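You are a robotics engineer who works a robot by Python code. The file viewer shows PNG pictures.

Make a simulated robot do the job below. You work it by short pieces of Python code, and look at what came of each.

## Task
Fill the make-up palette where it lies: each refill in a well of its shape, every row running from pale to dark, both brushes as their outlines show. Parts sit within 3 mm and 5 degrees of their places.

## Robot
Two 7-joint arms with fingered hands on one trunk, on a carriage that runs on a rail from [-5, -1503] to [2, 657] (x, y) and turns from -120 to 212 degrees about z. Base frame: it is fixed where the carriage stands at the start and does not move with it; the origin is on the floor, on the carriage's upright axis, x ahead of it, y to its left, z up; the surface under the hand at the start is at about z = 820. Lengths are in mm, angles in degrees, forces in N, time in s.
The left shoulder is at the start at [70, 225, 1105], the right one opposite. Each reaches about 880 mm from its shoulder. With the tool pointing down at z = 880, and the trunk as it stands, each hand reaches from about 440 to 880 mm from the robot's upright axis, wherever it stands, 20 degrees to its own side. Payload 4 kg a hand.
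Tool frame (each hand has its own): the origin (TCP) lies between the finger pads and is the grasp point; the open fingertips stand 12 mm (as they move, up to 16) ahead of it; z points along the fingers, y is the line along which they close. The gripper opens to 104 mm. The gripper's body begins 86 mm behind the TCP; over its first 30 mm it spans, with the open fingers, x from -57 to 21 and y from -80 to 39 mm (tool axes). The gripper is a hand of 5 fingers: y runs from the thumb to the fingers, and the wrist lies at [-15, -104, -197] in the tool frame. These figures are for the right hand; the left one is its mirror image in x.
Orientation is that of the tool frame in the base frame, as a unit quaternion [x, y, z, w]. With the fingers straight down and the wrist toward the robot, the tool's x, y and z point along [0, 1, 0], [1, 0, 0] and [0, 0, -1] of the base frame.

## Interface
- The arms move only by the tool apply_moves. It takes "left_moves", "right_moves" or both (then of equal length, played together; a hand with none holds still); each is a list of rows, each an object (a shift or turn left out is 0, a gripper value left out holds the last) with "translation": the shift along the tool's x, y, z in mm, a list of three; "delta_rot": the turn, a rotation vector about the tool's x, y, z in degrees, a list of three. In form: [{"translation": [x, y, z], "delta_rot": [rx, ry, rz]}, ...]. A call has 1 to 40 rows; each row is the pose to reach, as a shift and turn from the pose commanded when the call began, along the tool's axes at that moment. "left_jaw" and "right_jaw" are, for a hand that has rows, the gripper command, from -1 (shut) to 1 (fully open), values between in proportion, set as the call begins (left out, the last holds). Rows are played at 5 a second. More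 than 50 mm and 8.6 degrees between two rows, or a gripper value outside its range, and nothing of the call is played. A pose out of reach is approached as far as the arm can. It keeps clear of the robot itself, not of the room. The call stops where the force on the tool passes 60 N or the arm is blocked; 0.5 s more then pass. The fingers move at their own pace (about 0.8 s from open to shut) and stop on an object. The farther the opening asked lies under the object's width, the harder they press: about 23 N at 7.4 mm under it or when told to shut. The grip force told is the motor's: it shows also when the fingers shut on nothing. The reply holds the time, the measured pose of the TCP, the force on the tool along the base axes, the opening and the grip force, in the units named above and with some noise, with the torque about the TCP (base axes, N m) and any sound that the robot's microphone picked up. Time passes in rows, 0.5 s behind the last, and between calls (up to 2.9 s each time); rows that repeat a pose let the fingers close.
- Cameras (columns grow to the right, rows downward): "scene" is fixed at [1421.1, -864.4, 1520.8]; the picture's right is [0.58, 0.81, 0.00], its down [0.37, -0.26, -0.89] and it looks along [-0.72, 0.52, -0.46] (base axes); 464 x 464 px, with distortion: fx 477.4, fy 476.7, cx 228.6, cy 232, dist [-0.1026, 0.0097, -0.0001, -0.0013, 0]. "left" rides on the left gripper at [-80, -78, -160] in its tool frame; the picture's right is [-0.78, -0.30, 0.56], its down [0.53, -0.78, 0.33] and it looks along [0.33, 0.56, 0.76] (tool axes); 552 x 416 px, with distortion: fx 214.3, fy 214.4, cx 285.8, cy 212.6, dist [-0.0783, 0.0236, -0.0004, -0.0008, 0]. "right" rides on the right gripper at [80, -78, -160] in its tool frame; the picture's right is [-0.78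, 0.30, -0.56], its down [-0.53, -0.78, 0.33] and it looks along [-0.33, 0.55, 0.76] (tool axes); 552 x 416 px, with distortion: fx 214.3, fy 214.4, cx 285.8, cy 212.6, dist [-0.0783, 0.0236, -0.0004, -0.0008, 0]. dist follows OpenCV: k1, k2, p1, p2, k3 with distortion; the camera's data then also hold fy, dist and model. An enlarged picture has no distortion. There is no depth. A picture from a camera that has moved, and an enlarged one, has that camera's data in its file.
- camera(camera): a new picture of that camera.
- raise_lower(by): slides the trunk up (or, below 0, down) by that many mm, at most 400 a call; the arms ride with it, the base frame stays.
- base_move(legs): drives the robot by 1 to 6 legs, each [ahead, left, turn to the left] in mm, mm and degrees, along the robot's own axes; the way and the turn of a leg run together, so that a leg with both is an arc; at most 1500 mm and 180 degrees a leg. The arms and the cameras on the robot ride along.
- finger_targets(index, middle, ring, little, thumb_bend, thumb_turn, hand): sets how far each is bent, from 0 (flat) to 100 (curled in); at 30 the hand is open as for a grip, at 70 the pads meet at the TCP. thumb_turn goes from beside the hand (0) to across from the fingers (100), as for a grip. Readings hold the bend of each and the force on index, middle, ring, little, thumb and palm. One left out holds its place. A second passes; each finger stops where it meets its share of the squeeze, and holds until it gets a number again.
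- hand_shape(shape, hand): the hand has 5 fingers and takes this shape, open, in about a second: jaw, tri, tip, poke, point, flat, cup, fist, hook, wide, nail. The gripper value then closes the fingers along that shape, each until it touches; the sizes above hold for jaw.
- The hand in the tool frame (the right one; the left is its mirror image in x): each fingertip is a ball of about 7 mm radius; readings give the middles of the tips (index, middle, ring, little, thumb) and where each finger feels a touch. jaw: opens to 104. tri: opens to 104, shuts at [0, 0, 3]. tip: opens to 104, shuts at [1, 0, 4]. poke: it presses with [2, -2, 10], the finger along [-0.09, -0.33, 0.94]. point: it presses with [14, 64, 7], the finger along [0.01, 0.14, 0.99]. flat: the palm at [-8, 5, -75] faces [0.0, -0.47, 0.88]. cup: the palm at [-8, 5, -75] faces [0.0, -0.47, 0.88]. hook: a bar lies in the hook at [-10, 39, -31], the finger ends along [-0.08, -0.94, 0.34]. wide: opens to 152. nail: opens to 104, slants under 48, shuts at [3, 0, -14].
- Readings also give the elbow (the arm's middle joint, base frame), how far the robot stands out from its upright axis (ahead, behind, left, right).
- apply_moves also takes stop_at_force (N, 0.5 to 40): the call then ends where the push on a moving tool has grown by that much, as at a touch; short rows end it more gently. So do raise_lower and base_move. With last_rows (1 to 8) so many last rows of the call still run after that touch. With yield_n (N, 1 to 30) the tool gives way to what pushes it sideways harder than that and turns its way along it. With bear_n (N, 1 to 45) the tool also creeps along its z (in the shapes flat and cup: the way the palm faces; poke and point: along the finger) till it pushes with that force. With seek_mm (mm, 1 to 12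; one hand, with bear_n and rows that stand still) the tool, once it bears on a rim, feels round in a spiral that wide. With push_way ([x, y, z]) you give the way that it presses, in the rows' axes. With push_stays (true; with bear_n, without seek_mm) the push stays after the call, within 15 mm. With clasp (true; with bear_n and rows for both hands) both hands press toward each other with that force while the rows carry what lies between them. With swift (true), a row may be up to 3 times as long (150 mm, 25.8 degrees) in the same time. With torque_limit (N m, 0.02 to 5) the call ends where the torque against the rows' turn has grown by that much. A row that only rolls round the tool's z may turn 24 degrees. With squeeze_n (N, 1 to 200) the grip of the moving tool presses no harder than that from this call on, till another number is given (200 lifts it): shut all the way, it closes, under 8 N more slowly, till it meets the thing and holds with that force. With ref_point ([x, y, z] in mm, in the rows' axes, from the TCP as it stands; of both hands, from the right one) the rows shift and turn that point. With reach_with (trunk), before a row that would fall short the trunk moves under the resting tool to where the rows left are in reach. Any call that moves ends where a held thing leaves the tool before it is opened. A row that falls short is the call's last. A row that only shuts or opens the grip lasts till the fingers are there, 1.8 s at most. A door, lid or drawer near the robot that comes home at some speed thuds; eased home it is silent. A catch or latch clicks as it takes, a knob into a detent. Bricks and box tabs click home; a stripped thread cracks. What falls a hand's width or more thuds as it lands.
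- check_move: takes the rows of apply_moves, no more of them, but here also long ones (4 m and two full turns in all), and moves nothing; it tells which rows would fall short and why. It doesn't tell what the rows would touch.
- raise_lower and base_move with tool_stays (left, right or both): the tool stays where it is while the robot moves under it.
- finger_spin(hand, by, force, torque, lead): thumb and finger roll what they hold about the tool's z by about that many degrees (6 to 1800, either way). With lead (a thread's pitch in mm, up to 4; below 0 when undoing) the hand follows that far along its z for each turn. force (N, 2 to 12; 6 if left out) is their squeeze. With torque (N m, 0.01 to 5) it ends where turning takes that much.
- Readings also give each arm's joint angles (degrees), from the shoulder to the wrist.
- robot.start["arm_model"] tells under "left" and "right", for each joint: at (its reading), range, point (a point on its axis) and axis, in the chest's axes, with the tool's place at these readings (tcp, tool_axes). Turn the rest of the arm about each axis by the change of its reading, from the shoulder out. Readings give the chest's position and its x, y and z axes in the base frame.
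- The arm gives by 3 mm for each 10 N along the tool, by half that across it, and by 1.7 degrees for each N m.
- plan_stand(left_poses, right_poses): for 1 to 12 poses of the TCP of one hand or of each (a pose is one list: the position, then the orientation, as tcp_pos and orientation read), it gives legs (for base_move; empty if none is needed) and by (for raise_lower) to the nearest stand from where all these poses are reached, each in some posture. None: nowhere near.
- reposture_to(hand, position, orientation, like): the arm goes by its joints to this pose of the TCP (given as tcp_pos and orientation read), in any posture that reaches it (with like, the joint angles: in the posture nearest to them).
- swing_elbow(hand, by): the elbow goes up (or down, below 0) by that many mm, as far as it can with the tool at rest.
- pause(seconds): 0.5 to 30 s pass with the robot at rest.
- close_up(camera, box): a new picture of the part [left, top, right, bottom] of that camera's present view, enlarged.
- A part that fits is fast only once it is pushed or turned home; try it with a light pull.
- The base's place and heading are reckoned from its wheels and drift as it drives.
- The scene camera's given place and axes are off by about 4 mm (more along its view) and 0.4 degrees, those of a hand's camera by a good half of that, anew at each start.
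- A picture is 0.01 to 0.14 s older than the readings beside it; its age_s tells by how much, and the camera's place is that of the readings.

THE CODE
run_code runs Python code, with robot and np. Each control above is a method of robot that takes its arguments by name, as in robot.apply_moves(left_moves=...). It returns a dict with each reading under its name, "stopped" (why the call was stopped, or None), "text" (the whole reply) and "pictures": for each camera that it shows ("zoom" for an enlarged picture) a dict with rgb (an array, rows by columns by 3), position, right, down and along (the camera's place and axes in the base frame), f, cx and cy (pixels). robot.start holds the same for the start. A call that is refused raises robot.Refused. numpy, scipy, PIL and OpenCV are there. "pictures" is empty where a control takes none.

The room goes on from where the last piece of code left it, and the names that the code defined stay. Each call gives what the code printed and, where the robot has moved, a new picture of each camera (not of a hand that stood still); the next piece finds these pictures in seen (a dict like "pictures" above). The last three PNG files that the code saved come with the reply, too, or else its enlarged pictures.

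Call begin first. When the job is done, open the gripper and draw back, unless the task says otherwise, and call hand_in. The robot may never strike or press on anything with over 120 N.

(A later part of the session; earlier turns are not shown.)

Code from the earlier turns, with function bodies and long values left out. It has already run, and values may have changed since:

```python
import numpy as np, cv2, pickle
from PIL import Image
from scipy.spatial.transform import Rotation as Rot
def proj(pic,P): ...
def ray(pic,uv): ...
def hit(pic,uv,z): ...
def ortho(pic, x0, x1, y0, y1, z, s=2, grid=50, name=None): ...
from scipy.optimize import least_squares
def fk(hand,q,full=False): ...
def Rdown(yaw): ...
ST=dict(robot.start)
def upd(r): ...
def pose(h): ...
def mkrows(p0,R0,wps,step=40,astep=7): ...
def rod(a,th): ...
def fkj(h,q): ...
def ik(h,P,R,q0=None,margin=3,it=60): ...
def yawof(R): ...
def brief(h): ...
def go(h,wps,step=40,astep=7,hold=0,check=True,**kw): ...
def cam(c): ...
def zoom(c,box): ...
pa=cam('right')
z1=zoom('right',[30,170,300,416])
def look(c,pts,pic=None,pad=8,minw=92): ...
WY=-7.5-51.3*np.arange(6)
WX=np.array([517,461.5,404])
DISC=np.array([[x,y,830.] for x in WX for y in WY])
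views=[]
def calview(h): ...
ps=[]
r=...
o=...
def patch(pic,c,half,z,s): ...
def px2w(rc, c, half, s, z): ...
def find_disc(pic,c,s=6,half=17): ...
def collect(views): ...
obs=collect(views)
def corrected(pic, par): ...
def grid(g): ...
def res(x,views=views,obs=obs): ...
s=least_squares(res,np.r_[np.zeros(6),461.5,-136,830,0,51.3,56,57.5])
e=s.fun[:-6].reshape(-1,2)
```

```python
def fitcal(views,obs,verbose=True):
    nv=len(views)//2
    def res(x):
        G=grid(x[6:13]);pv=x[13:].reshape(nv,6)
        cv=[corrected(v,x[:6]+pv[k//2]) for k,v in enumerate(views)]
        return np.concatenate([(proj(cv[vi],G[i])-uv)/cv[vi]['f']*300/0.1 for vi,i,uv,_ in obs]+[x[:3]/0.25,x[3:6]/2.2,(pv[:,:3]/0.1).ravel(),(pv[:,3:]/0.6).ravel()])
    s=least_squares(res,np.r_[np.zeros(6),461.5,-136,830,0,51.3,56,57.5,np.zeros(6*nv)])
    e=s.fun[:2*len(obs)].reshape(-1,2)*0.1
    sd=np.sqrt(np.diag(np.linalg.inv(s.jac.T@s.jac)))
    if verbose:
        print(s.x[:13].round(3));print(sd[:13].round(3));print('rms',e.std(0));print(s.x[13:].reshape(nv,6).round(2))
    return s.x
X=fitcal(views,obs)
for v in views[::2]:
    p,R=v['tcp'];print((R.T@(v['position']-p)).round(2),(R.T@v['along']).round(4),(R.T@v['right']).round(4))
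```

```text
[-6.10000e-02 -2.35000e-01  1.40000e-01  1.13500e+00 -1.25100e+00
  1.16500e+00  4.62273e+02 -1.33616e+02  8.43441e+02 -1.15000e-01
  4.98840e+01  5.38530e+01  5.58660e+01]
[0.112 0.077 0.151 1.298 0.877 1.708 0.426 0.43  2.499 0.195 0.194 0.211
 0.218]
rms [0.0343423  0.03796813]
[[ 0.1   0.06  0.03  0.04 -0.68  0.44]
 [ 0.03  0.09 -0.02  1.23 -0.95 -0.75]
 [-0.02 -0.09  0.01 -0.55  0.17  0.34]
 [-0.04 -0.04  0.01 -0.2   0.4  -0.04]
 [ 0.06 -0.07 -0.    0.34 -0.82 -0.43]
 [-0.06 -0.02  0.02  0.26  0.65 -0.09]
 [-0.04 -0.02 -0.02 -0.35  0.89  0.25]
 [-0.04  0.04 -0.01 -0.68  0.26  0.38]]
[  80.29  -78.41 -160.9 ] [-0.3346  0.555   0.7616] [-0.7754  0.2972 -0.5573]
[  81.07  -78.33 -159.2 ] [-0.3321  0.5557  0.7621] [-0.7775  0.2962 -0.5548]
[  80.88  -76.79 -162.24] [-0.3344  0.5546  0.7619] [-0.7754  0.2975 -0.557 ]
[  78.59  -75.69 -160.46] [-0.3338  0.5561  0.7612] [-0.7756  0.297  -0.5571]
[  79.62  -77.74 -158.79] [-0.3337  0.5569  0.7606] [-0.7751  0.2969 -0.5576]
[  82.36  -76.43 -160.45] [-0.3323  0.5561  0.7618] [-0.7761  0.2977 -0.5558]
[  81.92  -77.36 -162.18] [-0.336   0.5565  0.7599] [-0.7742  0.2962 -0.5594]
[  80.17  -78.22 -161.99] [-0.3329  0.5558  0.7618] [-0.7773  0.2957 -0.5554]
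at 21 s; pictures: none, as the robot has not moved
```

```python
r=robot.camera(camera='right'); print(r.keys()); print(r['text'])
for i in range(4):
    r=upd(robot.pause(seconds=0.5)); p,R=pose('right'); v=cam('right')
    print(r['time_s'],p,r['right_orientation'],v['position'],(R.T@(v['position']-p)).round(2),(R.T@v['along']).round(4))
p,R=pose('right')
go('right',[((470,-210,950),Rdown(10))],hold=0)
for i in range(6):
    p,R=pose('right'); v=cam('right')
    print(ST['time_s'],p,ST['right_orientation'],v['position'],(R.T@(v['position']-p)).round(2),(R.T@v['along']).round(4))
    r=upd(robot.pause(seconds=0.5))
```

```text
dict_keys(['stopped', 'text', 'taken', 'pictures'])
taken
21.4 [ 472.1 -200.7  941.6] [0.764, 0.645, -0.005, 0.001] [ 409.7 -106.8 1103. ] [  80.66  -78.06 -161.74] [-0.3355  0.5554  0.7609]
21.9 [ 472.1 -200.8  941.7] [0.764, 0.645, -0.005, 0.001] [ 409.6 -106.8 1103.1] [  80.74  -78.18 -161.74] [-0.3354  0.5555  0.7609]
22.4 [ 472.  -200.8  941.7] [0.764, 0.645, -0.005, 0.001] [ 409.6 -106.9 1103.1] [  80.66  -78.06 -161.74] [-0.3354  0.5556  0.7609]
22.9 [ 472.  -200.8  941.7] [0.764, 0.645, -0.005, 0.001] [ 409.6 -106.9 1103.1] [  80.66  -78.06 -161.74] [-0.3354  0.5556  0.7609]
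24.0 [ 468.1 -210.1  950.1] [0.643, 0.766, 0.004, 0.003] [ 377.4 -142.9 1111.2] [  81.99  -76.07 -161.82] [-0.333   0.5548  0.7625]
24.5 [ 468.  -210.   949.9] [0.644, 0.765, 0.003, 0.001] [ 377.6 -142.8 1111.2] [  82.01  -76.67 -161.56] [-0.3331  0.5576  0.7604]
25.0 [ 468.  -210.   949.8] [0.644, 0.765, 0.003, 0.001] [ 377.6 -142.8 1111.1] [  82.01  -76.67 -161.56] [-0.3334  0.5572  0.7606]
25.5 [ 468.  -209.9  949.8] [0.644, 0.765, 0.003, 0.001] [ 377.6 -142.7 1111.1] [  82.01  -76.67 -161.56] [-0.3332  0.5574  0.7605]
26.0 [ 468.  -209.9  949.8] [0.644, 0.765, 0.003, 0.001] [ 377.6 -142.7 1111.1] [  82.01  -76.67 -161.56] [-0.3332  0.5574  0.7605]
26.5 [ 468.  -209.9  949.8] [0.644, 0.765, 0.003, 0.001] [ 377.6 -142.7 1111.1] [  82.01  -76.67 -161.56] [-0.3332  0.5574  0.7605]
at 27 s; pictures: scene, right
```

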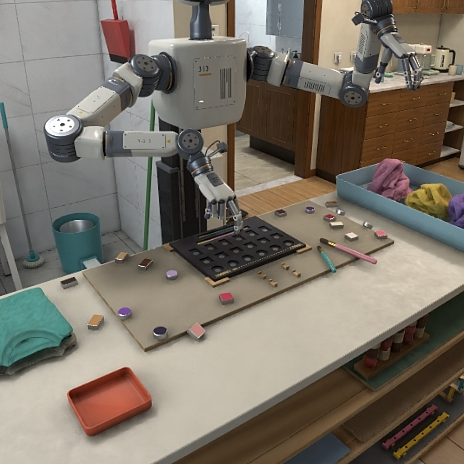

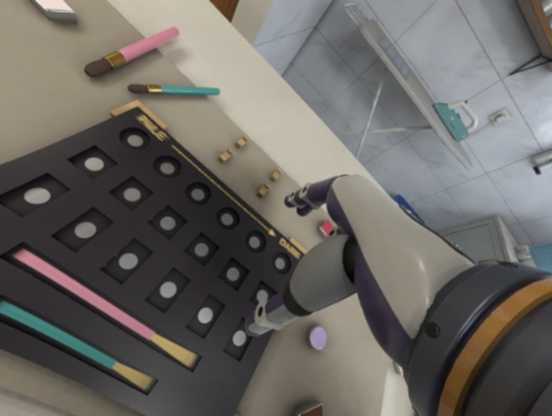

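```python
def blend(v,al):
    p,R=v['tcp'];q=dict(v);q['position']=v['position']+al*(p+R@np.array([80,-78,-160.])-v['position']);return q
for al in (-1,-.5,0,.5,1):
    vs=[blend(v,al) for v in views]
    def res(x):
        G=grid(x[6:13]);cv=[corrected(v,x[:6]) for v in vs]
        return np.concatenate([(proj(cv[vi],G[i])-uv)/cv[vi]['f']*300 for vi,i,uv,_ in obs]+[x[:3]*2,x[3:6]*0.3])
    s=least_squares(res,np.r_[np.zeros(6),461.5,-136,843,0,50,54,56])
    print(al,s.x.round(2),s.fun[:-6].std().round(3))
# TCP reading against own kinematics
q=ST['right_joint angles'];P,R,_,_=fkj('right',np.array(q))
print(np.array(ST['chest axes']).T@P+ST['chest position'],ST['right_tcp_pos'])
```

```text
-1 [ 1.3000e-01  1.4000e-01  5.2000e-01  9.1600e+00 -4.7900e+00 -1.0120e+01
  4.6297e+02 -1.3311e+02  8.6320e+02 -3.9000e-01  4.9080e+01  5.3400e+01
  5.4900e+01] 1.63
-0.5 [ 1.6000e-01  1.7000e-01  5.4000e-01  6.1900e+00 -3.1400e+00 -6.9100e+00
  4.6288e+02 -1.3341e+02  8.5712e+02 -4.2000e-01  4.9300e+01  5.3560e+01
  5.5150e+01] 1.193
0 [ 1.8000e-01  1.9000e-01  5.5000e-01  3.2700e+00 -1.5300e+00 -3.7400e+00
  4.6278e+02 -1.3370e+02  8.5099e+02 -4.4000e-01  4.9540e+01  5.3730e+01
  5.5410e+01] 0.802
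0.5 [ 1.9000e-01  2.1000e-01  5.7000e-01  4.0000e-01  3.0000e-02 -6.2000e-01
  4.6268e+02 -1.3397e+02  8.4484e+02 -4.6000e-01  4.9800e+01  5.3920e+01
  5.5690e+01] 0.552
1 [ 2.0000e-01  2.1000e-01  5.7000e-01 -2.4300e+00  1.5400e+00  2.4600e+00
  4.6257e+02 -1.3423e+02  8.3867e+02 -4.8000e-01  5.0060e+01  5.4120e+01
  5.5990e+01] 0.631
[ 467.70671276 -209.69623372  952.04334828] [468.0, -210.0, 949.8]
at 27 s; pictures: none, as the robot has not moved
```

```python
AL=0.7
vs=[blend(v,AL) for v in views]
X=fitcal(vs,obs)
CAL={'right':X[:6]}
def fix(v):
    if v.get('cam','scene')=='scene': return v
    return corrected(blend(v,AL),CAL[v['cam']])
def shot(h):
    v=dict(cam(h));v['cam']=h;v['tcp']=pose(h);return v
go('right',[((470,-300,1020),Rdown(10)),((470,-580,1020),Rdown(10))],hold=2);brief('right')
v=shot('right')
ortho(fix(v),250,750,-700,-250,843,2,name='a.png')
```

```text
[-6.40000e-02 -2.31000e-01  1.37000e-01  1.00600e+00 -1.05500e+00
  1.32700e+00  4.61958e+02 -1.34507e+02  8.42393e+02 -1.15000e-01
  4.99250e+01  5.38920e+01  5.59100e+01]
[0.112 0.077 0.151 1.298 0.877 1.708 0.426 0.43  2.499 0.194 0.194 0.211
 0.218]
rms [0.03384938 0.0368952 ]
[[ 0.07  0.06  0.01  0.33 -0.28  0.27]
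 [ 0.    0.07 -0.03  0.62 -0.32 -0.1 ]
 [ 0.01 -0.09  0.02 -0.14 -0.18 -0.48]
 [-0.01  0.02 -0.    0.11  0.4   0.57]
 [ 0.04 -0.1   0.   -0.48  0.03  0.32]
 [-0.06 -0.04  0.04 -0.54 -0.12  0.01]
 [-0.01 -0.01  0.   -0.04 -0.14 -0.36]
 [-0.05  0.05 -0.01  0.21  0.52 -0.14]]
right p [ 473.6 -578.3 1022.1] yaw 10.0 z [-0.003 -0.003 -1.   ] F [-0.5, 0.2, -0.6] open 101.9 gf 0.0 q [49.4, 95.1, -64.4, 90.0, 107.0, -39.9, -22.3] elb [65.2, -562.1, 1302.2] chest [-1.3, 0.3, 1286.3] stop None
at 30 s; pictures: scene, right, a.png
```

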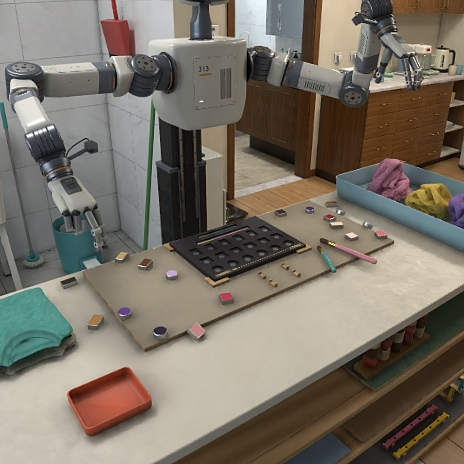

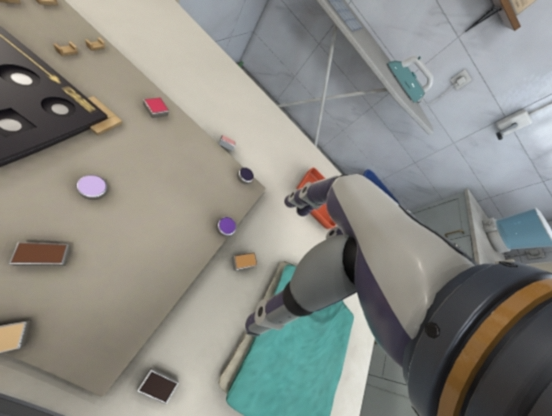

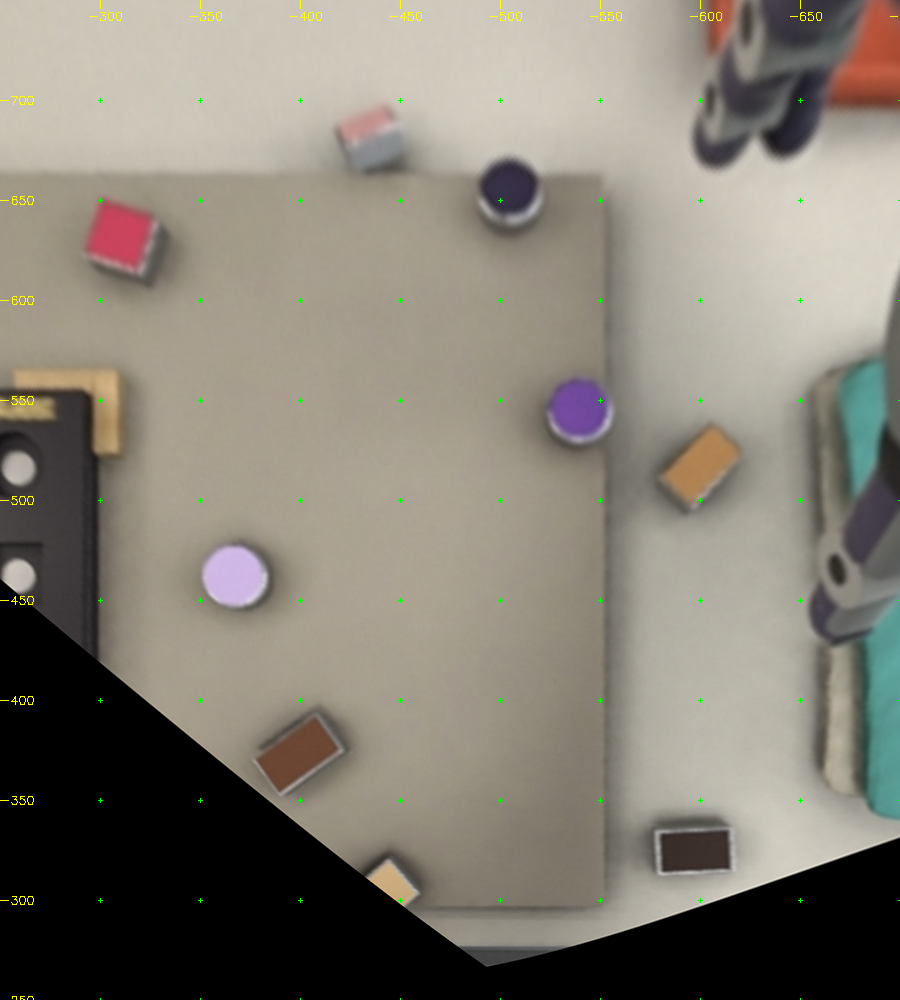

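```python
def montage(ims,cols,name,labels=None,size=None):
    ims=[np.ascontiguousarray(i if size is None else cv2.resize(i,size,interpolation=cv2.INTER_AREA)) for i in ims]
    h=max(i.shape[0] for i in ims);w=max(i.shape[1] for i in ims)
    rows=(len(ims)+cols-1)//cols
    M=np.zeros((rows*h,cols*w,3),np.uint8)
    for k,i in enumerate(ims):
        r,c=divmod(k,cols);M[r*h:r*h+i.shape[0],c*w:c*w+i.shape[1]]=i
        if labels: cv2.putText(M,str(labels[k]),(c*w+4,r*h+14),0,0.5,(255,255,0),1)
    Image.fromarray(M).save(name)
IT={'S3':[632,-312,843],'S1':[688,-433,838],'C5':[655,-504,843],'C3':[546,-539,843],'C1':[462,-367,843],'R4':[373,-400,843],'R1':[298,-442,843],'R2':[520,-602,833],'R5':[322,-598,833]}
A={}
pic=cam('right')
for k,c in IT.items(): A[k]=look('right',[c],pic)
montage([A[k]['rgb'] for k in A],3,'a.png',list(A),size=(414,312))
B={}
pic=cam('scene')
for k,c in IT.items(): B[k]=look('scene',[c],pic,minw=60)
montage([B[k]['rgb'] for k in B],3,'b.png',list(B),size=(350,350))
```

```text
at 30 s; pictures: a.png, b.png
```

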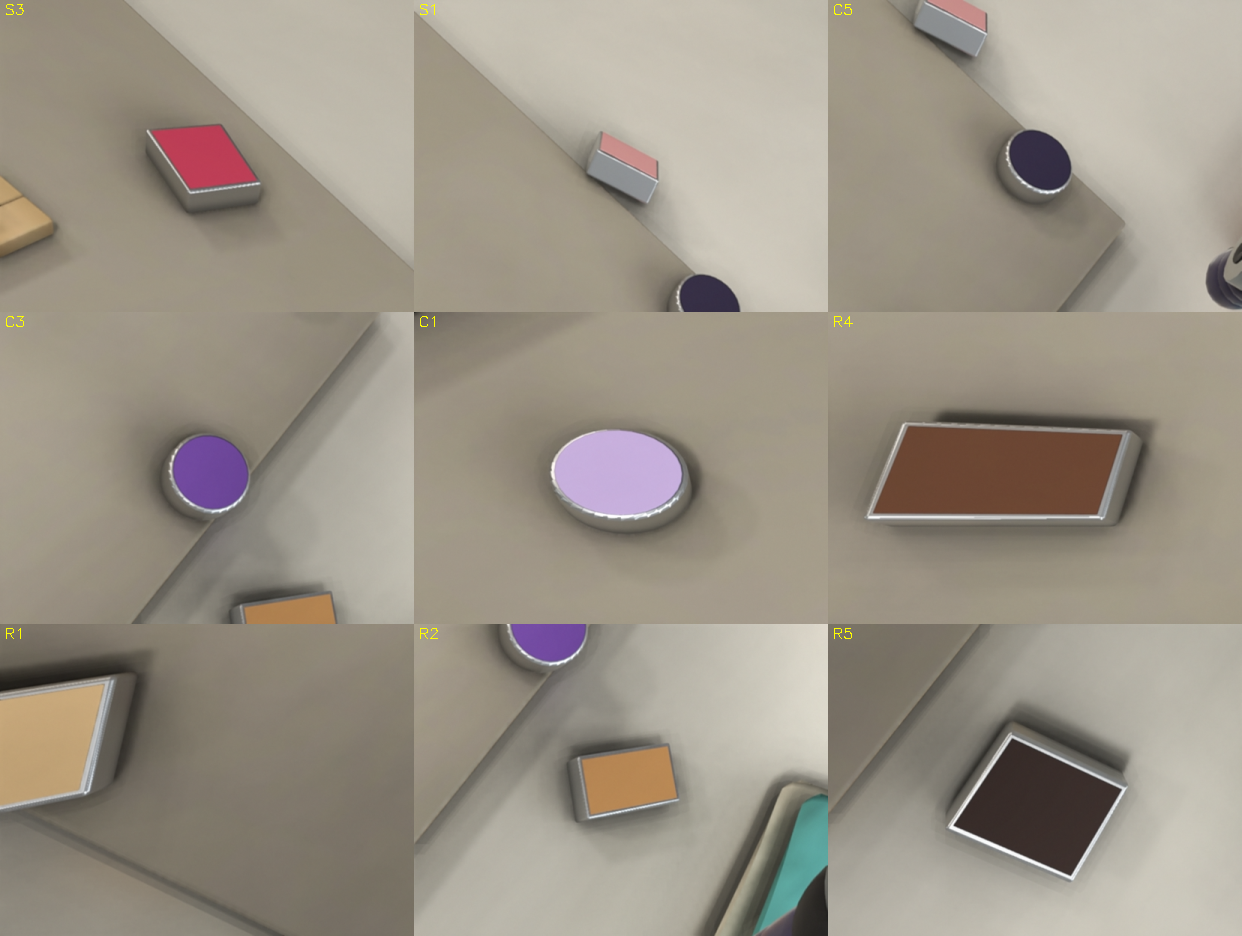

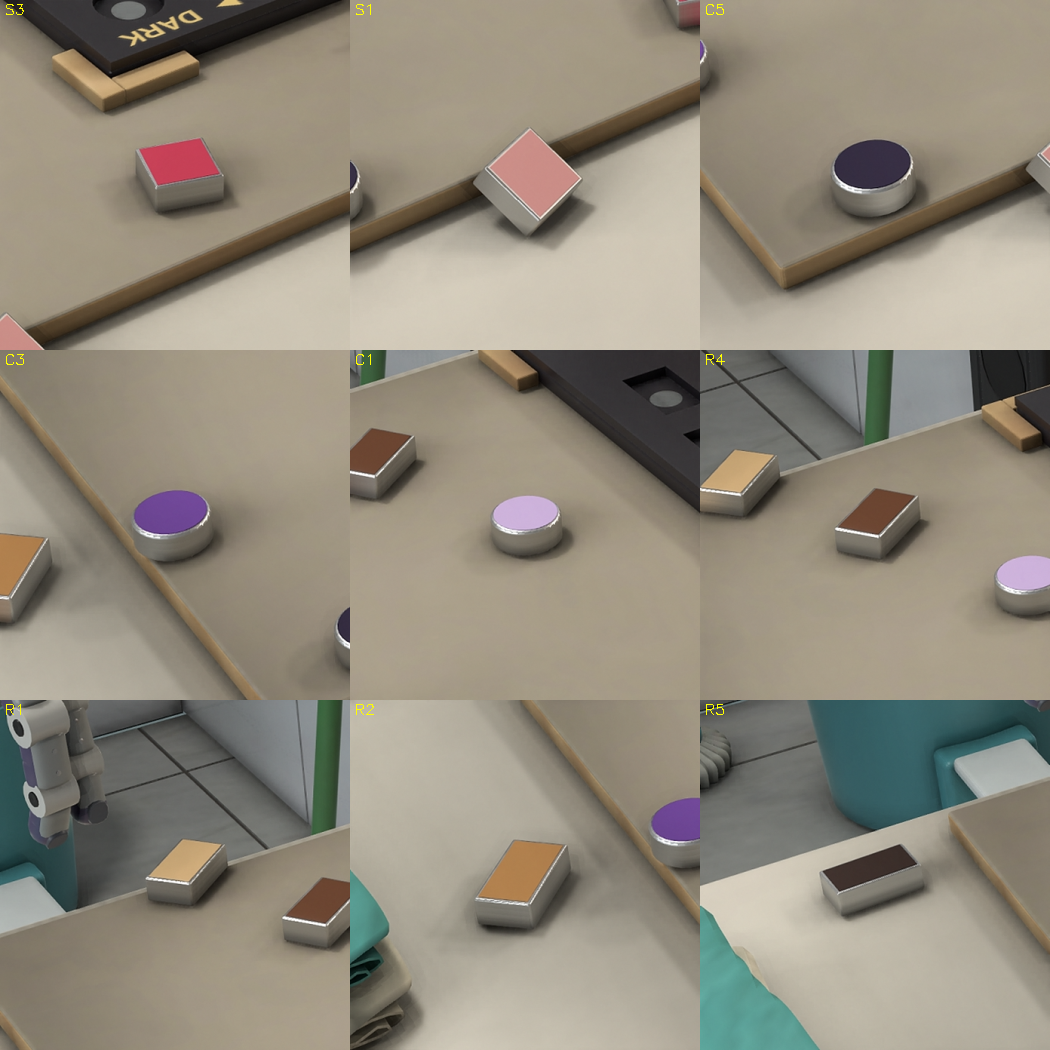

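```python
def jv(w): return float(np.clip(w/52-1,-1,1))
STILL={'translation':[0,0,0],'delta_rot':[0,0,0]}
def setjaw(h,w,n=4,**kw):
    return upd(robot.apply_moves(**{h+'_moves':[STILL]*n,h+'_jaw':jv(w)},**kw))
go('right',[((500,-450,890),Rdown(20))],hold=2);brief('right')
for w in (60,45,30,22,14):
    r=setjaw('right',w); print(w,r['right_opening'],r['right_fingertips'],r['right_bend'])
r=setjaw('right',30)
p,R=pose('right')
a=look('scene',[p+[0,0,10]],minw=70); b=look('right',[p],minw=130)
montage([a['rgb'],b['rgb']],2,'a.png')
```

```text
right p [ 499.  -449.7  888.7] yaw 20.0 z [-0.     0.003 -1.   ] F [0.3, 0.3, -0.9] open 101.9 gf 0.0 q [45.9, 80.2, -75.0, 94.3, 86.3, -25.4, -9.1] elb [128.3, -558.8, 1233.4] chest [-0.4, 0.3, 1287.6] stop None
60 59.6 [[9.6, 37.0, 4.3], [-8.8, 37.0, 3.6], [-25.5, -7.3, -56.7], [-35.5, -8.5, -61.7], [-0.5, -37.5, 3.0]] [47.0, 47.0, 95.0, 96.0, 47.0, 100.0]
45 43.7 [[8.8, 28.3, 4.3], [-8.9, 30.0, 3.8], [-24.7, -7.1, -55.3], [-35.9, -7.9, -60.8], [0.0, -29.7, 3.6]] [53.0, 53.0, 95.0, 96.0, 53.0, 100.0]
30 30.9 [[8.5, 21.8, 3.6], [-9.1, 22.8, 3.7], [-24.7, -7.1, -55.3], [-36.6, -8.0, -62.7], [0.4, -23.5, 3.0]] [58.0, 58.0, 95.0, 96.0, 58.0, 100.0]
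22 22.3 [[8.6, 17.4, 3.6], [-8.7, 18.1, 3.8], [-24.7, -7.1, -55.3], [-35.6, -7.5, -62.7], [-0.5, -18.0, 3.3]] [62.0, 62.0, 95.0, 96.0, 62.0, 100.0]
14 13.3 [[8.9, 14.3, 4.3], [-8.5, 14.3, 4.1], [-24.4, -7.2, -56.2], [-37.0, -8.0, -62.5], [-0.2, -15.1, 3.8]] [65.0, 65.0, 95.0, 96.0, 65.0, 100.0]
at 41 s; pictures: scene, right, a.png
```

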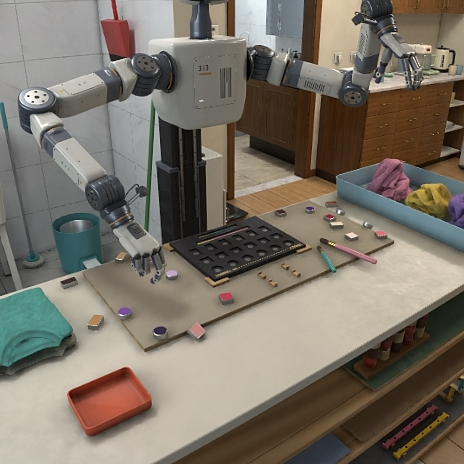

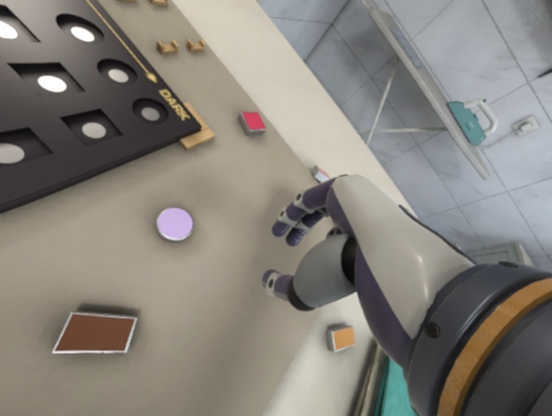

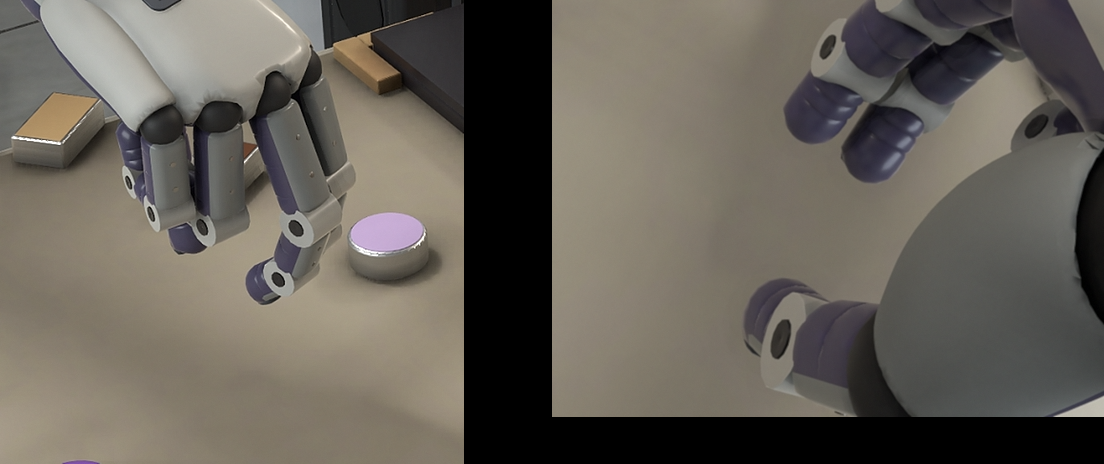

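```python
def goto(h,p,R,tol=0.6,n=3,**kw):
    p=np.asarray(p,float)
    r=go(h,[(p,R)],hold=2,**kw)
    for i in range(n):
        if r['stopped']: break
        pm,Rm=pose(h)
        if np.linalg.norm(pm-p)<tol and np.degrees(Rot.from_matrix(Rm.T@R).magnitude())<0.5: break
        r=go(h,[(p,R)],hold=1,check=False)
    return r
def rel(h,d,step=2,hold=0,**kw):
    p,R=pose(h)
    return go(h,[(p+np.array(d,float),R)],step=step,hold=hold,check=False,**kw)
def tips(h):
    p,R=pose(h);return p+np.array(ST[h+'_fingertips'])@R.T
goto('right',(500,-450,856),Rdown(20));brief('right')
r=rel('right',[0,0,-24],step=1,stop_at_force=2);print(r['text'])
r=upd(robot.pause(seconds=1));brief('right');print(r['right_mean force'],r['right_finger forces'],tips('right').round(1))
rel('right',[0,0,15],step=8,hold=1);brief('right')
```

```text
right p [ 500.9 -452.8  857. ] yaw 19.8 z [-0.002 -0.006 -1.   ] F [0.0, 0.3, -0.1] open 28.6 gf 0.0 q [43.6, 77.1, -75.7, 90.4, 85.8, -22.5, -10.3] elb [138.8, -551.5, 1221.5] chest [1.1, -0.0, 1288.2] stop None
STOPPED stopped in row 15 (right hand): the force on the tool changed by as much as was asked; the commanded pose now lies on the row's line, as far along as the tool got
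time_s: 46.8
left_tcp_pos: [558.9, 328.7, 1280.3]
left_orientation: [0.707, 0.707, 0.001, 0.0]
left_ft_force: [0.8, -0.1, 0.8]
left_torque: [0.01, -0.02, 0.0]
left_opening: 103.7
left_grasp_force: 0.1
left_shape: jaw
left_bend: [30.0, 30.0, 30.0, 30.0, 30.0, 97.0]
left_finger forces: [0.1, 0.1, 0.0, 0.1, 0.0, 0.1]
left_fingertips: [[-6.6, 58.6, 2.7], [10.9, 59.3, 4.3], [28.0, 60.7, 0.2], [43.6, 57.1, -19.7], [0.4, -58.9, 1.7]]
left_joint angles: [68.6, 43.6, -19.8, 102.1, 53.5, -114.7, 25.1]
left_elbow: [309.7, 454.8, 1213.6]
right_tcp_pos: [500.7, -451.7, 844.3]
right_orientation: [0.574, 0.819, -0.004, 0.0]
right_ft_force: [-0.2, 0.5, 0.2]
right_torque: [0.03, 0.02, 0.0]
right_opening: 29.4
right_grasp_force: 0.1
right_shape: tri
right_bend: [58.0, 59.0, 95.0, 96.0, 59.0, 100.0]
right_finger forces: [0.1, 0.0, 0.0, 0.0, 0.1, 0.0]
right_fingertips: [[8.5, 22.6, 4.1], [-9.0, 21.8, 3.8], [-24.4, -7.2, -56.2], [-37.0, -8.0, -62.5], [0.1, -22.2, 2.4]]
right_joint angles: [42.6, 75.9, -75.9, 88.9, 86.0, -21.4, -11.2]
right_elbow: [139.8, -549.1, 1218.2]
right joints allow a turn about the tool's z of: [0.0, 0.0]
trunk travel left (down, up): [-782.0, 158.0]
robot x, y, heading: [-1.3, -0.8, -0.0]
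stands out: [636.0, 228.0, 878.0, 1723.0]
chest position: [1.1, -0.1, 1288.1]
chest axes: [[1.0, 0.0, 0.0], [0.0, 1.0, 0.0001], [0.0, -0.0001, 1.0]]
stopped in row 15 (right hand): the force on the tool changed by as much as was asked; the commanded pose now lies on the row's line, as far along as the tool got
right p [ 500.7 -451.7  844.3] yaw 19.9 z [-0.002 -0.006 -1.   ] F [0.8, 0.2, 0.5] open 29.4 gf 0.0 q [42.5, 75.9, -75.9, 88.9, 86.1, -21.3, -11.3] elb [139.8, -549.1, 1218.2] chest [1.1, -0.0, 1288.2] stop None
[-0.06, -0.11, 0.13] [0.1, 0.1, 0.0, 0.0, 0.2, 0.0] [[ 519.  -436.   840.1]
 [ 524.3 -452.7  840.5]
 [ 502.4 -476.8  900.6]
 [ 505.9 -488.8  907. ]
 [ 479.8 -459.2  842. ]]
right p [ 500.  -451.2  858.8] yaw 19.9 z [-0.001 -0.009 -1.   ] F [0.2, -0.7, -0.3] open 29.4 gf 0.0 q [43.3, 77.3, -75.3, 90.8, 85.3, -22.7, -10.0] elb [140.4, -554.2, 1224.3] chest [0.9, 0.1, 1288.2] stop None
at 49 s; pictures: scene, right
```

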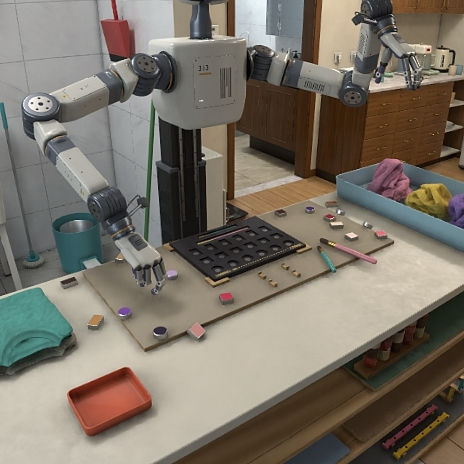

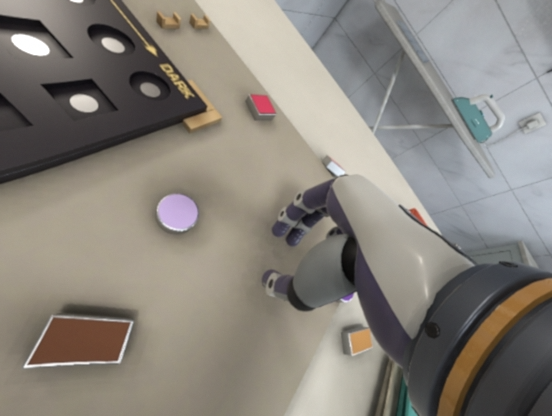

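```python
def nudge(h,d,rz=0,hold=2,rv=None,**kw):
    p,R=pose(h)
    rvec=np.array([0,0,rz],float) if rv is None else np.array(rv,float)
    row={'translation':[float(v) for v in R.T@np.array(d,float)],'delta_rot':[float(v) for v in R.T@rvec]}
    return upd(robot.apply_moves(**{h+'_moves':[row]*(1+hold)},**kw))
def segment(pic,c,seed=None,half=28,s=8,z=None,thr=0.5,dbg=False):
    """outline of the coloured top round c, as pixels of pic"""
    z=c[2] if z is None else z
    im=patch(pic,c,half,z,s).astype(np.float32); im=cv2.GaussianBlur(im,(0,0),1.0)
    n=im.shape[0];m=n//2
    col=np.median(im[m-2*s:m+2*s,m-2*s:m+2*s].reshape(-1,3),0) if seed is None else seed
    d=np.linalg.norm(im-col,axis=2)
    mask=(d<16).astype(np.uint8)
    mask=cv2.morphologyEx(mask,cv2.MORPH_OPEN,np.ones((7,7),np.uint8))
    nl,lab=cv2.connectedComponents(mask)
    l=np.bincount(lab[m-2*s:m+2*s,m-2*s:m+2*s].ravel(),minlength=nl);l[0]=0
    mask=(lab==l.argmax()).astype(np.uint8)
    cs,_=cv2.findContours(mask,cv2.RETR_EXTERNAL,cv2.CHAIN_APPROX_NONE)
    k=max(cs,key=cv2.contourArea)
    M=cv2.moments(k);ce=np.array([M['m10'],M['m01']])/M['m00']
    return px2w(k[:,0,:],c,half,s,z),px2w(ce,c,half,s,z),col
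goto('right',(480,-420,880),Rdown(20),n=0)
def rawseen():
    z=look('right',[[462,-367,845]])
    _,ce,_=segment(z,np.array([462,-367,845.]))
    return z['position'].copy(),ce
log=[]
cmd=np.zeros(3)
for d in [(0,0,0),(0,1,0),(0,1,0),(0,1,0),(0,1,0),(0,-1,0),(0,-1,0),(0,-1,0),(0,-1,0),(1,0,0),(1,0,0),(1,0,0),(-1,0,0),(-1,0,0),(-1,0,0),(0,0,-2),(0,0,-2),(0,0,2),(0,0,2)]:
    nudge('right',d);cmd+=d
    p,R=pose('right');cp,ce=rawseen()
    if not log: log=[p,cp,ce]
    print(cmd,'tcp',(p-log[0]).round(1),'cam',(cp-log[1]).round(1),'true cam',((cp-log[1])-(ce-log[2])).round(1)[:2],R[:2,2].round(3),'%.1f'%yawof(R))
```

```text
[0. 0. 0.] tcp [0. 0. 0.] cam [0. 0. 0.] true cam [0. 0.] [-0.001  0.006] 20.0
[0. 1. 0.] tcp [-0.9  0.8 -1.5] cam [ 2.2  1.1 -0.9] true cam [0.5 0.9] [-0.001  0.006] 20.0
[0. 2. 0.] tcp [ 0.4  3.1 -0.5] cam [ 1.   4.  -1.5] true cam [0.3 2.2] [0.002 0.006] 19.9
[0. 3. 0.] tcp [ 0.   1.8 -2.1] cam [ 0.9  4.  -3.7] true cam [1.4 2.7] [-0.001  0.006] 20.0
[0. 4. 0.] tcp [ 0.1  5.5 -2.1] cam [ 0.7  4.6 -3.1] true cam [0.9 4.2] [-0.001  0.006] 20.0
[0. 3. 0.] tcp [ 0.8  2.7 -0.7] cam [ 0.9  1.9 -2.8] true cam [1.2 2.8] [0.002 0.006] 19.9
[0. 2. 0.] tcp [ 0.7  2.6 -0.7] cam [ 0.9  1.8 -2.8] true cam [1.  2.8] [-0.001  0.006] 20.0
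[0. 1. 0.] tcp [ 0.   1.  -2.7] cam [ 0.9  2.4 -2.2] true cam [1.5 1.3] [-0.001  0.006] 20.0
[0. 0. 0.] tcp [-0.4  0.2 -1.7] cam [ 0.3  1.3 -2.2] true cam [1.1 0.8] [0.002 0.006] 19.9
[1. 0. 0.] tcp [ 1.5  1.3 -2.5] cam [ 1.   1.  -2.6] true cam [2.  0.4] [-0.001  0.006] 20.0
[2. 0. 0.] tcp [ 2.2 -0.3 -1.9] cam [ 2.5  0.7 -3.5] true cam [ 3.1 -0. ] [0.002 0.006] 19.9
[3. 0. 0.] tcp [ 4.4  0.5 -1.9] cam [ 4.2  1.9 -2.6] true cam [4.3 0.8] [0.002 0.006] 19.9
[2. 0. 0.] tcp [ 2.9  0.2 -1.2] cam [ 2.1  0.7 -3.7] true cam [3.5 0.4] [-0.001  0.006] 20.0
[1. 0. 0.] tcp [ 2.3  1.2 -0.8] cam [ 2.   1.8 -3.2] true cam [1.9 1.2] [-0.001  0.006] 20.0
[0. 0. 0.] tcp [-0.3  0.8 -1.7] cam [ 0.5  1.2 -2.2] true cam [0.6 1. ] [-0.001  0.006] 20.0
[ 0.  0. -2.] tcp [ 2.  -0.6 -3.9] cam [ 1.5 -0.9 -4.4] true cam [1.6 0.1] [-0.001  0.006] 20.0
[ 0.  0. -4.] tcp [ 1.8  0.8 -5.3] cam [ 1.4  0.  -6.8] true cam [2.1 0.6] [-0.001  0.006] 20.0
[ 0.  0. -2.] tcp [ 1.1  0.7 -3.1] cam [ 0.9 -0.3 -3.8] true cam [1.6 0.9] [-0.001  0.006] 20.0
[0. 0. 0.] tcp [ 1.2  0.  -1.3] cam [ 2.4  0.4 -2.4] true cam [1.8 0.4] [0.002 0.003] 20.0
at 63 s; pictures: scene, right, 186_zoom.png, 189_zoom.png, 192_zoom.png
```

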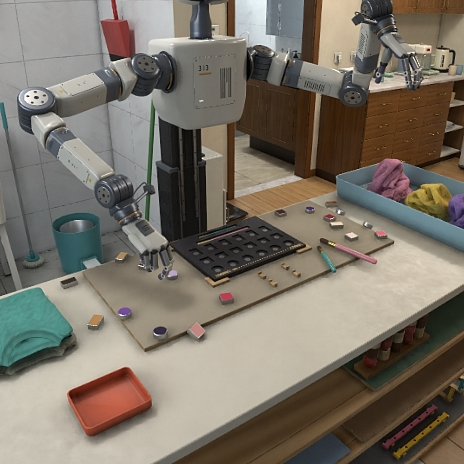

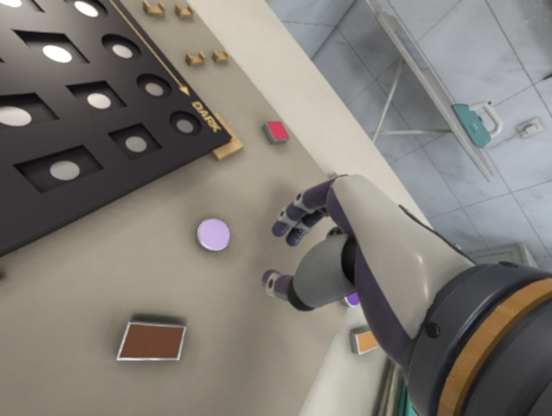

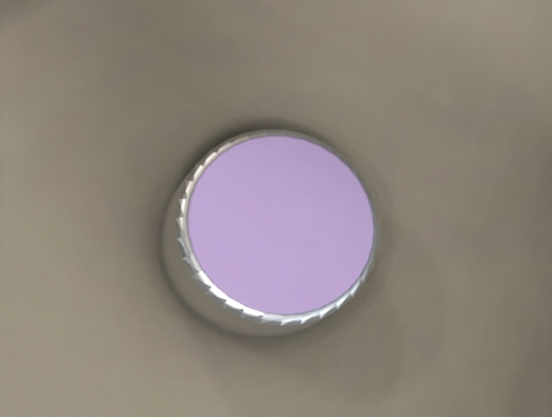

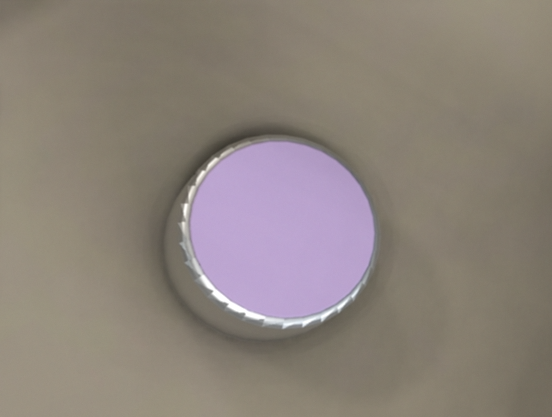

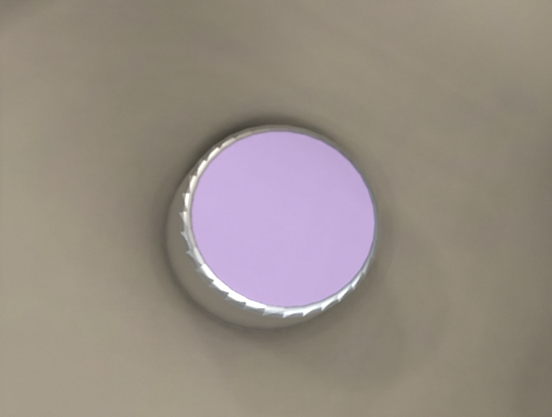

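```python
from scipy.ndimage import map_coordinates, gaussian_filter1d
G0=grid([462,-134.5,842,-0.115,50,54,56])
def pnp(v,ob,G=G0):
    def res(x):
        c=corrected(v,x)
        return np.concatenate([(proj(c,G[i])-uv)/c['f']*300/0.05 for i,uv in ob]+[x[:3]/0.3,x[3:]/2])
    s=least_squares(res,np.zeros(6));return corrected(v,s.x),s
PV=[]
for vi,v in enumerate(views):
    ob=[(o[1],o[2]) for o in obs if o[0]==vi]
    if len(ob)>=6:
        c,s=pnp(fix(v),ob);c['ids']=[i for i,_ in ob];PV.append(c)
def outline(kind,a,b=None,n=64,trim=2.0):
    if kind=='C':
        t=np.arange(n)*2*np.pi/n;N=np.c_[np.cos(t),np.sin(t)];return a*N,N
    b=a if b is None else b
    P=[];N=[];m=n//4
    for sg in(1,-1):
        u=np.linspace(-b+trim,b-trim,m);P.append(np.c_[np.full(m,sg*a),u]);N.append(np.tile([sg,0],(m,1)))
        u=np.linspace(-a+trim,a-trim,m);P.append(np.c_[u,np.full(m,sg*b)]);N.append(np.tile([0,sg],(m,1)))
    return np.vstack(P),np.vstack(N).astype(float)
def samp(pic,P):
    uv=proj(pic,P)
    return np.stack([map_coordinates(pic['rgb'][...,c].astype(np.float32),[uv[...,1],uv[...,0]],order=1,mode='constant',cval=np.nan) for c in range(3)],-1)
def well_edges(pic,c,kind,a,b,z,rng=2.0):
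    P,N=outline(kind,a,b)
    t=np.arange(-rng,rng+.01,0.1)
    Q=np.zeros((len(P),len(t),3));Q[...,:2]=c[:2]+P[:,None]+N[:,None]*t[None,:,None];Q[...,2]=z
    g=samp(pic,Q).mean(-1)
    d=gaussian_filter1d(g,2.5,axis=1,order=1)
    ok=~np.isnan(d).any(1);d=np.nan_to_num(d)
    j=d.argmax(1);st=d.max(1)
    ok&=(j>1)&(j<len(t)-2)&(st>0.3)
    return Q[np.arange(len(P)),j][ok],N[ok]
par=np.array([848.,16,15.3,20.3,12.5])
for it in range(3):
    E=[]
    for c in PV:
        for i in c['ids']:
            k='CSR'[i//6];a,b={'C':(par[1],None),'S':(par[2],par[2]),'R':(par[3],par[4])}[k]
            Q,N=well_edges(c,G0[i],k,a,b,par[0])
            E.append((c['position'],i,k,Q,N))
    def res(x):
        o=[]
        for cp,i,k,Q,N in E:
            H=cp+(Q-cp)*((x[0]-cp[2])/(Q[:,2:]-cp[2]));d=H[:,:2]-G0[i][:2]
            if k=='C':o.append(np.linalg.norm(d,axis=1)-x[1])
            else:
                a,b=(x[2],x[2]) if k=='S' else (x[3],x[4])
                o.append((d*N).sum(1)-np.abs(N)@[a,b])
        return np.concatenate(o)
    s=least_squares(res,par,loss='soft_l1',f_scale=0.15);par=s.x;print(par.round(2),np.median(abs(s.fun)),len(s.fun))
ortho(PV[-2],330,560,-150,30,par[0],4,name='a.png')
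```

```text
[846.62  16.33  15.39  20.48  12.41] 0.06037594184493855 8666
[846.62  16.33  15.39  20.49  12.41] 0.09856456354486554 8676
[846.62  16.33  15.39  20.49  12.41] 0.09979896412563605 8676
at 63 s; pictures: a.png
```

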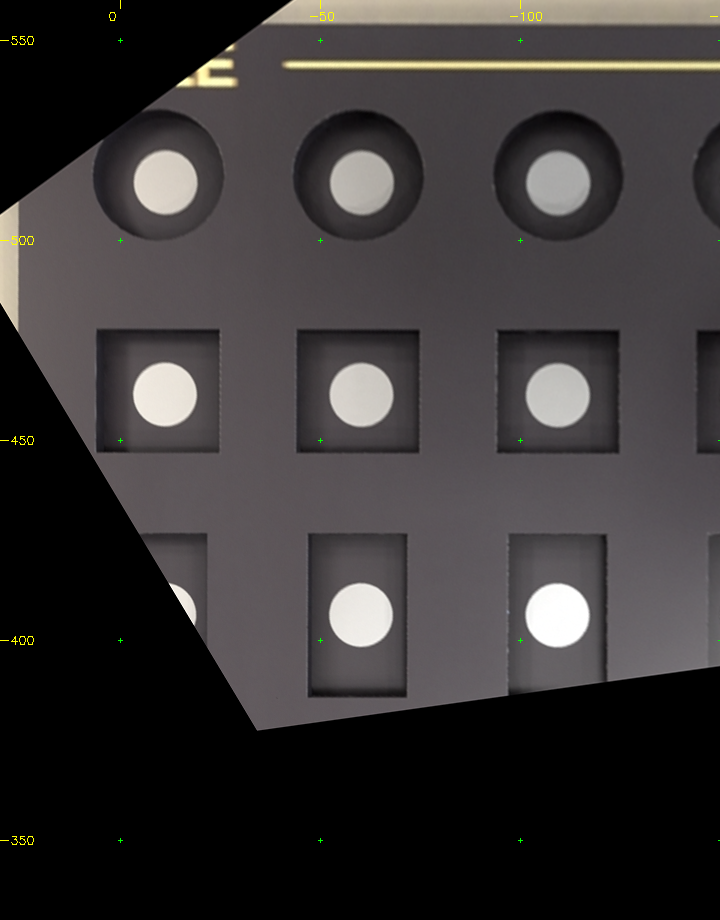

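```python
def orth(C):
    u,_,vt=np.linalg.svd(C);return u@vt
CN=orth(np.mean([v['tcp'][1].T@np.c_[v['right'],v['down'],v['along']] for v in views],0));print(CN.round(4))
PN=np.array([80,-78,-160.])
h='right'
EST={'p':pose(h)[0],'R':pose(h)[1],'vp':1.0,'vr':0.1,'camused':False}
def kf(pm,Rm,sp=0.8,sr=0.15):
    K=EST['vp']/(EST['vp']+sp**2);EST['p']=EST['p']+K*(pm-EST['p']);EST['vp']*=1-K
    K=EST['vr']/(EST['vr']+sr**2);EST['R']=orth(EST['R']@Rot.from_rotvec(K*Rot.from_matrix(EST['R'].T@Rm).as_rotvec()).as_matrix());EST['vr']*=1-K
def reset_est():
    EST['p'],EST['R']=pose(h);EST['vp']=0.64;EST['vr']=0.0225;EST['camused']=False
def mv(wps,step=40,astep=7,hold=2,check=True,w=None,free=True,**kw):
    p0,R0=EST['p'],EST['R']
    wps=[(np.array(p,float),R0 if R is None else R) for p,R in wps]
    rows=mkrows(p0,R0,wps,step,astep);rows+=[rows[-1]]*hold
    assert len(rows)<=40,len(rows)
    if check:
        c=robot.check_move(right_moves=rows)
        if 'every row is in reach' not in c['text']: raise RuntimeError(c['text'])
    if w is not None: kw['right_jaw']=jv(w)
    r=upd(robot.apply_moves(right_moves=rows,**kw))
    pt,Rt=wps[-1];d=np.linalg.norm(pt-p0);a=np.degrees(Rot.from_matrix(R0.T@Rt).magnitude())
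    if r['stopped'] or not free:
        if r['stopped']: print('STOPPED',r['stopped'][:110])
        EST['vp']+=1e3;EST['vr']+=0.05;EST['R']=Rt if a<2 else pose(h)[1]
    else:
        EST['p'],EST['R']=pt,Rt;EST['vp']+=0.15**2+(0.005*d)**2+(0.02*a)**2;EST['vr']+=0.03**2+(0.001*d)**2+(0.005*a)**2
        if np.linalg.norm(pose(h)[0]-pt)>4.5: print('OFF',(pose(h)[0]-pt).round(1));EST['vp']+=1e2
    if d>0.3 or a>0.2 or r['stopped'] or not free:
        kf(*pose(h));EST['camused']=False
    return r
def dmv(d,rz=0,**kw):
    kw.setdefault('check',False)
    return mv([(EST['p']+np.array(d,float),Rot.from_euler('z',rz,degrees=True).as_matrix()@EST['R'])],**kw)
def posed(v):
    """picture with the filtered, calibrated camera pose"""
    if not EST['camused']:
        Rm=orth(np.c_[v['right'],v['down'],v['along']])@CN.T
        kf(v['position']-Rm@PN,Rm,0.9,0.1);EST['camused']=True
    q=dict(v);q['position']=EST['p']+EST['R']@PN;q['right'],q['down'],q['along']=(EST['R']@CN).T
    q=corrected(q,CAL['right']);q['tcp']=(EST['p'].copy(),EST['R'].copy());return q
def snap(): return posed(cam('right'))
def zlook(pts,pad=8,minw=92):
    return posed(look('right',pts,snap(),pad,minw))
def est(): print('EST',EST['p'].round(1),'yaw %.1f'%yawof(EST['R']),'tilt',EST['R'][:2,2].round(3),'sd %.2f'%np.sqrt(EST['vp']),'open',ST['right_opening'],'ff',ST['right_finger forces'],'F',ST.get('right_mean force'),'q',np.round(ST['right_joint angles']))
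MV={'C1':[],'R4':[],'S3':[]}
for p,yaw in [((480,-400,890),20),((450,-400,890),70),((420,-400,900),0),((450,-380,900),-30),((600,-360,900),0),((620,-330,900),50)]:
    try: mv([(p,Rdown(yaw))]);est()
    except RuntimeError as e: print(e);continue
    s=snap()
    for k in MV:
        uv=proj(s,np.array(IT[k],float))
        if 40<uv[0]<300 and 40<uv[1]<380: MV[k].append(zlook([IT[k]],minw=100))
montage([v['rgb'] for k in MV for v in MV[k]],4,'a.png',[k for k in MV for v in MV[k]],size=(345,260))
```

```text
[[-0.7758 -0.5355 -0.3337]
 [ 0.2968 -0.7765  0.5559]
 [-0.5568  0.3322  0.7613]]
EST [ 480.2 -399.7  889.6] yaw 20.0 tilt [-0.001  0.005] sd 0.63 open 29.4 ff [0.0, 0.1, 0.1, 0.0, 0.0, 0.0] F [-0.08, 0.13, 0.15] q [ 43.  81. -74. 104.  67. -26.  12.]
EST [ 448.9 -399.8  890.1] yaw 70.1 tilt [-0.001 -0.003] sd 0.66 open 29.4 ff [0.0, 0.0, 0.0, 0.0, 0.1, 0.0] F [-0.25, -0.32, 0.06] q [ 42.  77. -67.  90. 119. -51. -78.]
EST [ 420.5 -399.8  900.5] yaw 0.1 tilt [-0.002 -0.   ] sd 0.71 open 29.4 ff [0.0, 0.0, 0.1, 0.0, 0.0, 0.0] F [0.2, 0.27, -0.17] q [ 34.  89. -71. 120.  28. -35.  66.]
EST [ 449.8 -380.6  899.7] yaw -30.1 tilt [0.003 0.003] sd 0.58 open 29.4 ff [0.1, 0.0, 0.1, 0.0, 0.1, 0.0] F [0.05, -0.35, 0.15] q [ 41.  76. -73. 121.  24. -66.  94.]
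EST [ 599.2 -360.3  899.3] yaw 0.1 tilt [-0.003 -0.003] sd 0.65 open 29.4 ff [0.1, 0.1, 0.0, 0.1, 0.1, 0.0] F [0.3, 0.37, -0.23] q [ 54.  61. -74.  91.  47. -45.  44.]
EST [ 619.5 -330.7  899.1] yaw 50.3 tilt [0.    0.005] sd 0.66 open 29.4 ff [0.0, 0.0, 0.1, 0.1, 0.1, 0.0] F [0.11, 0.06, 0.19] q [ 57.  52. -70.  69. 102. -49. -48.]
at 74 s; pictures: scene, right, a.png
```

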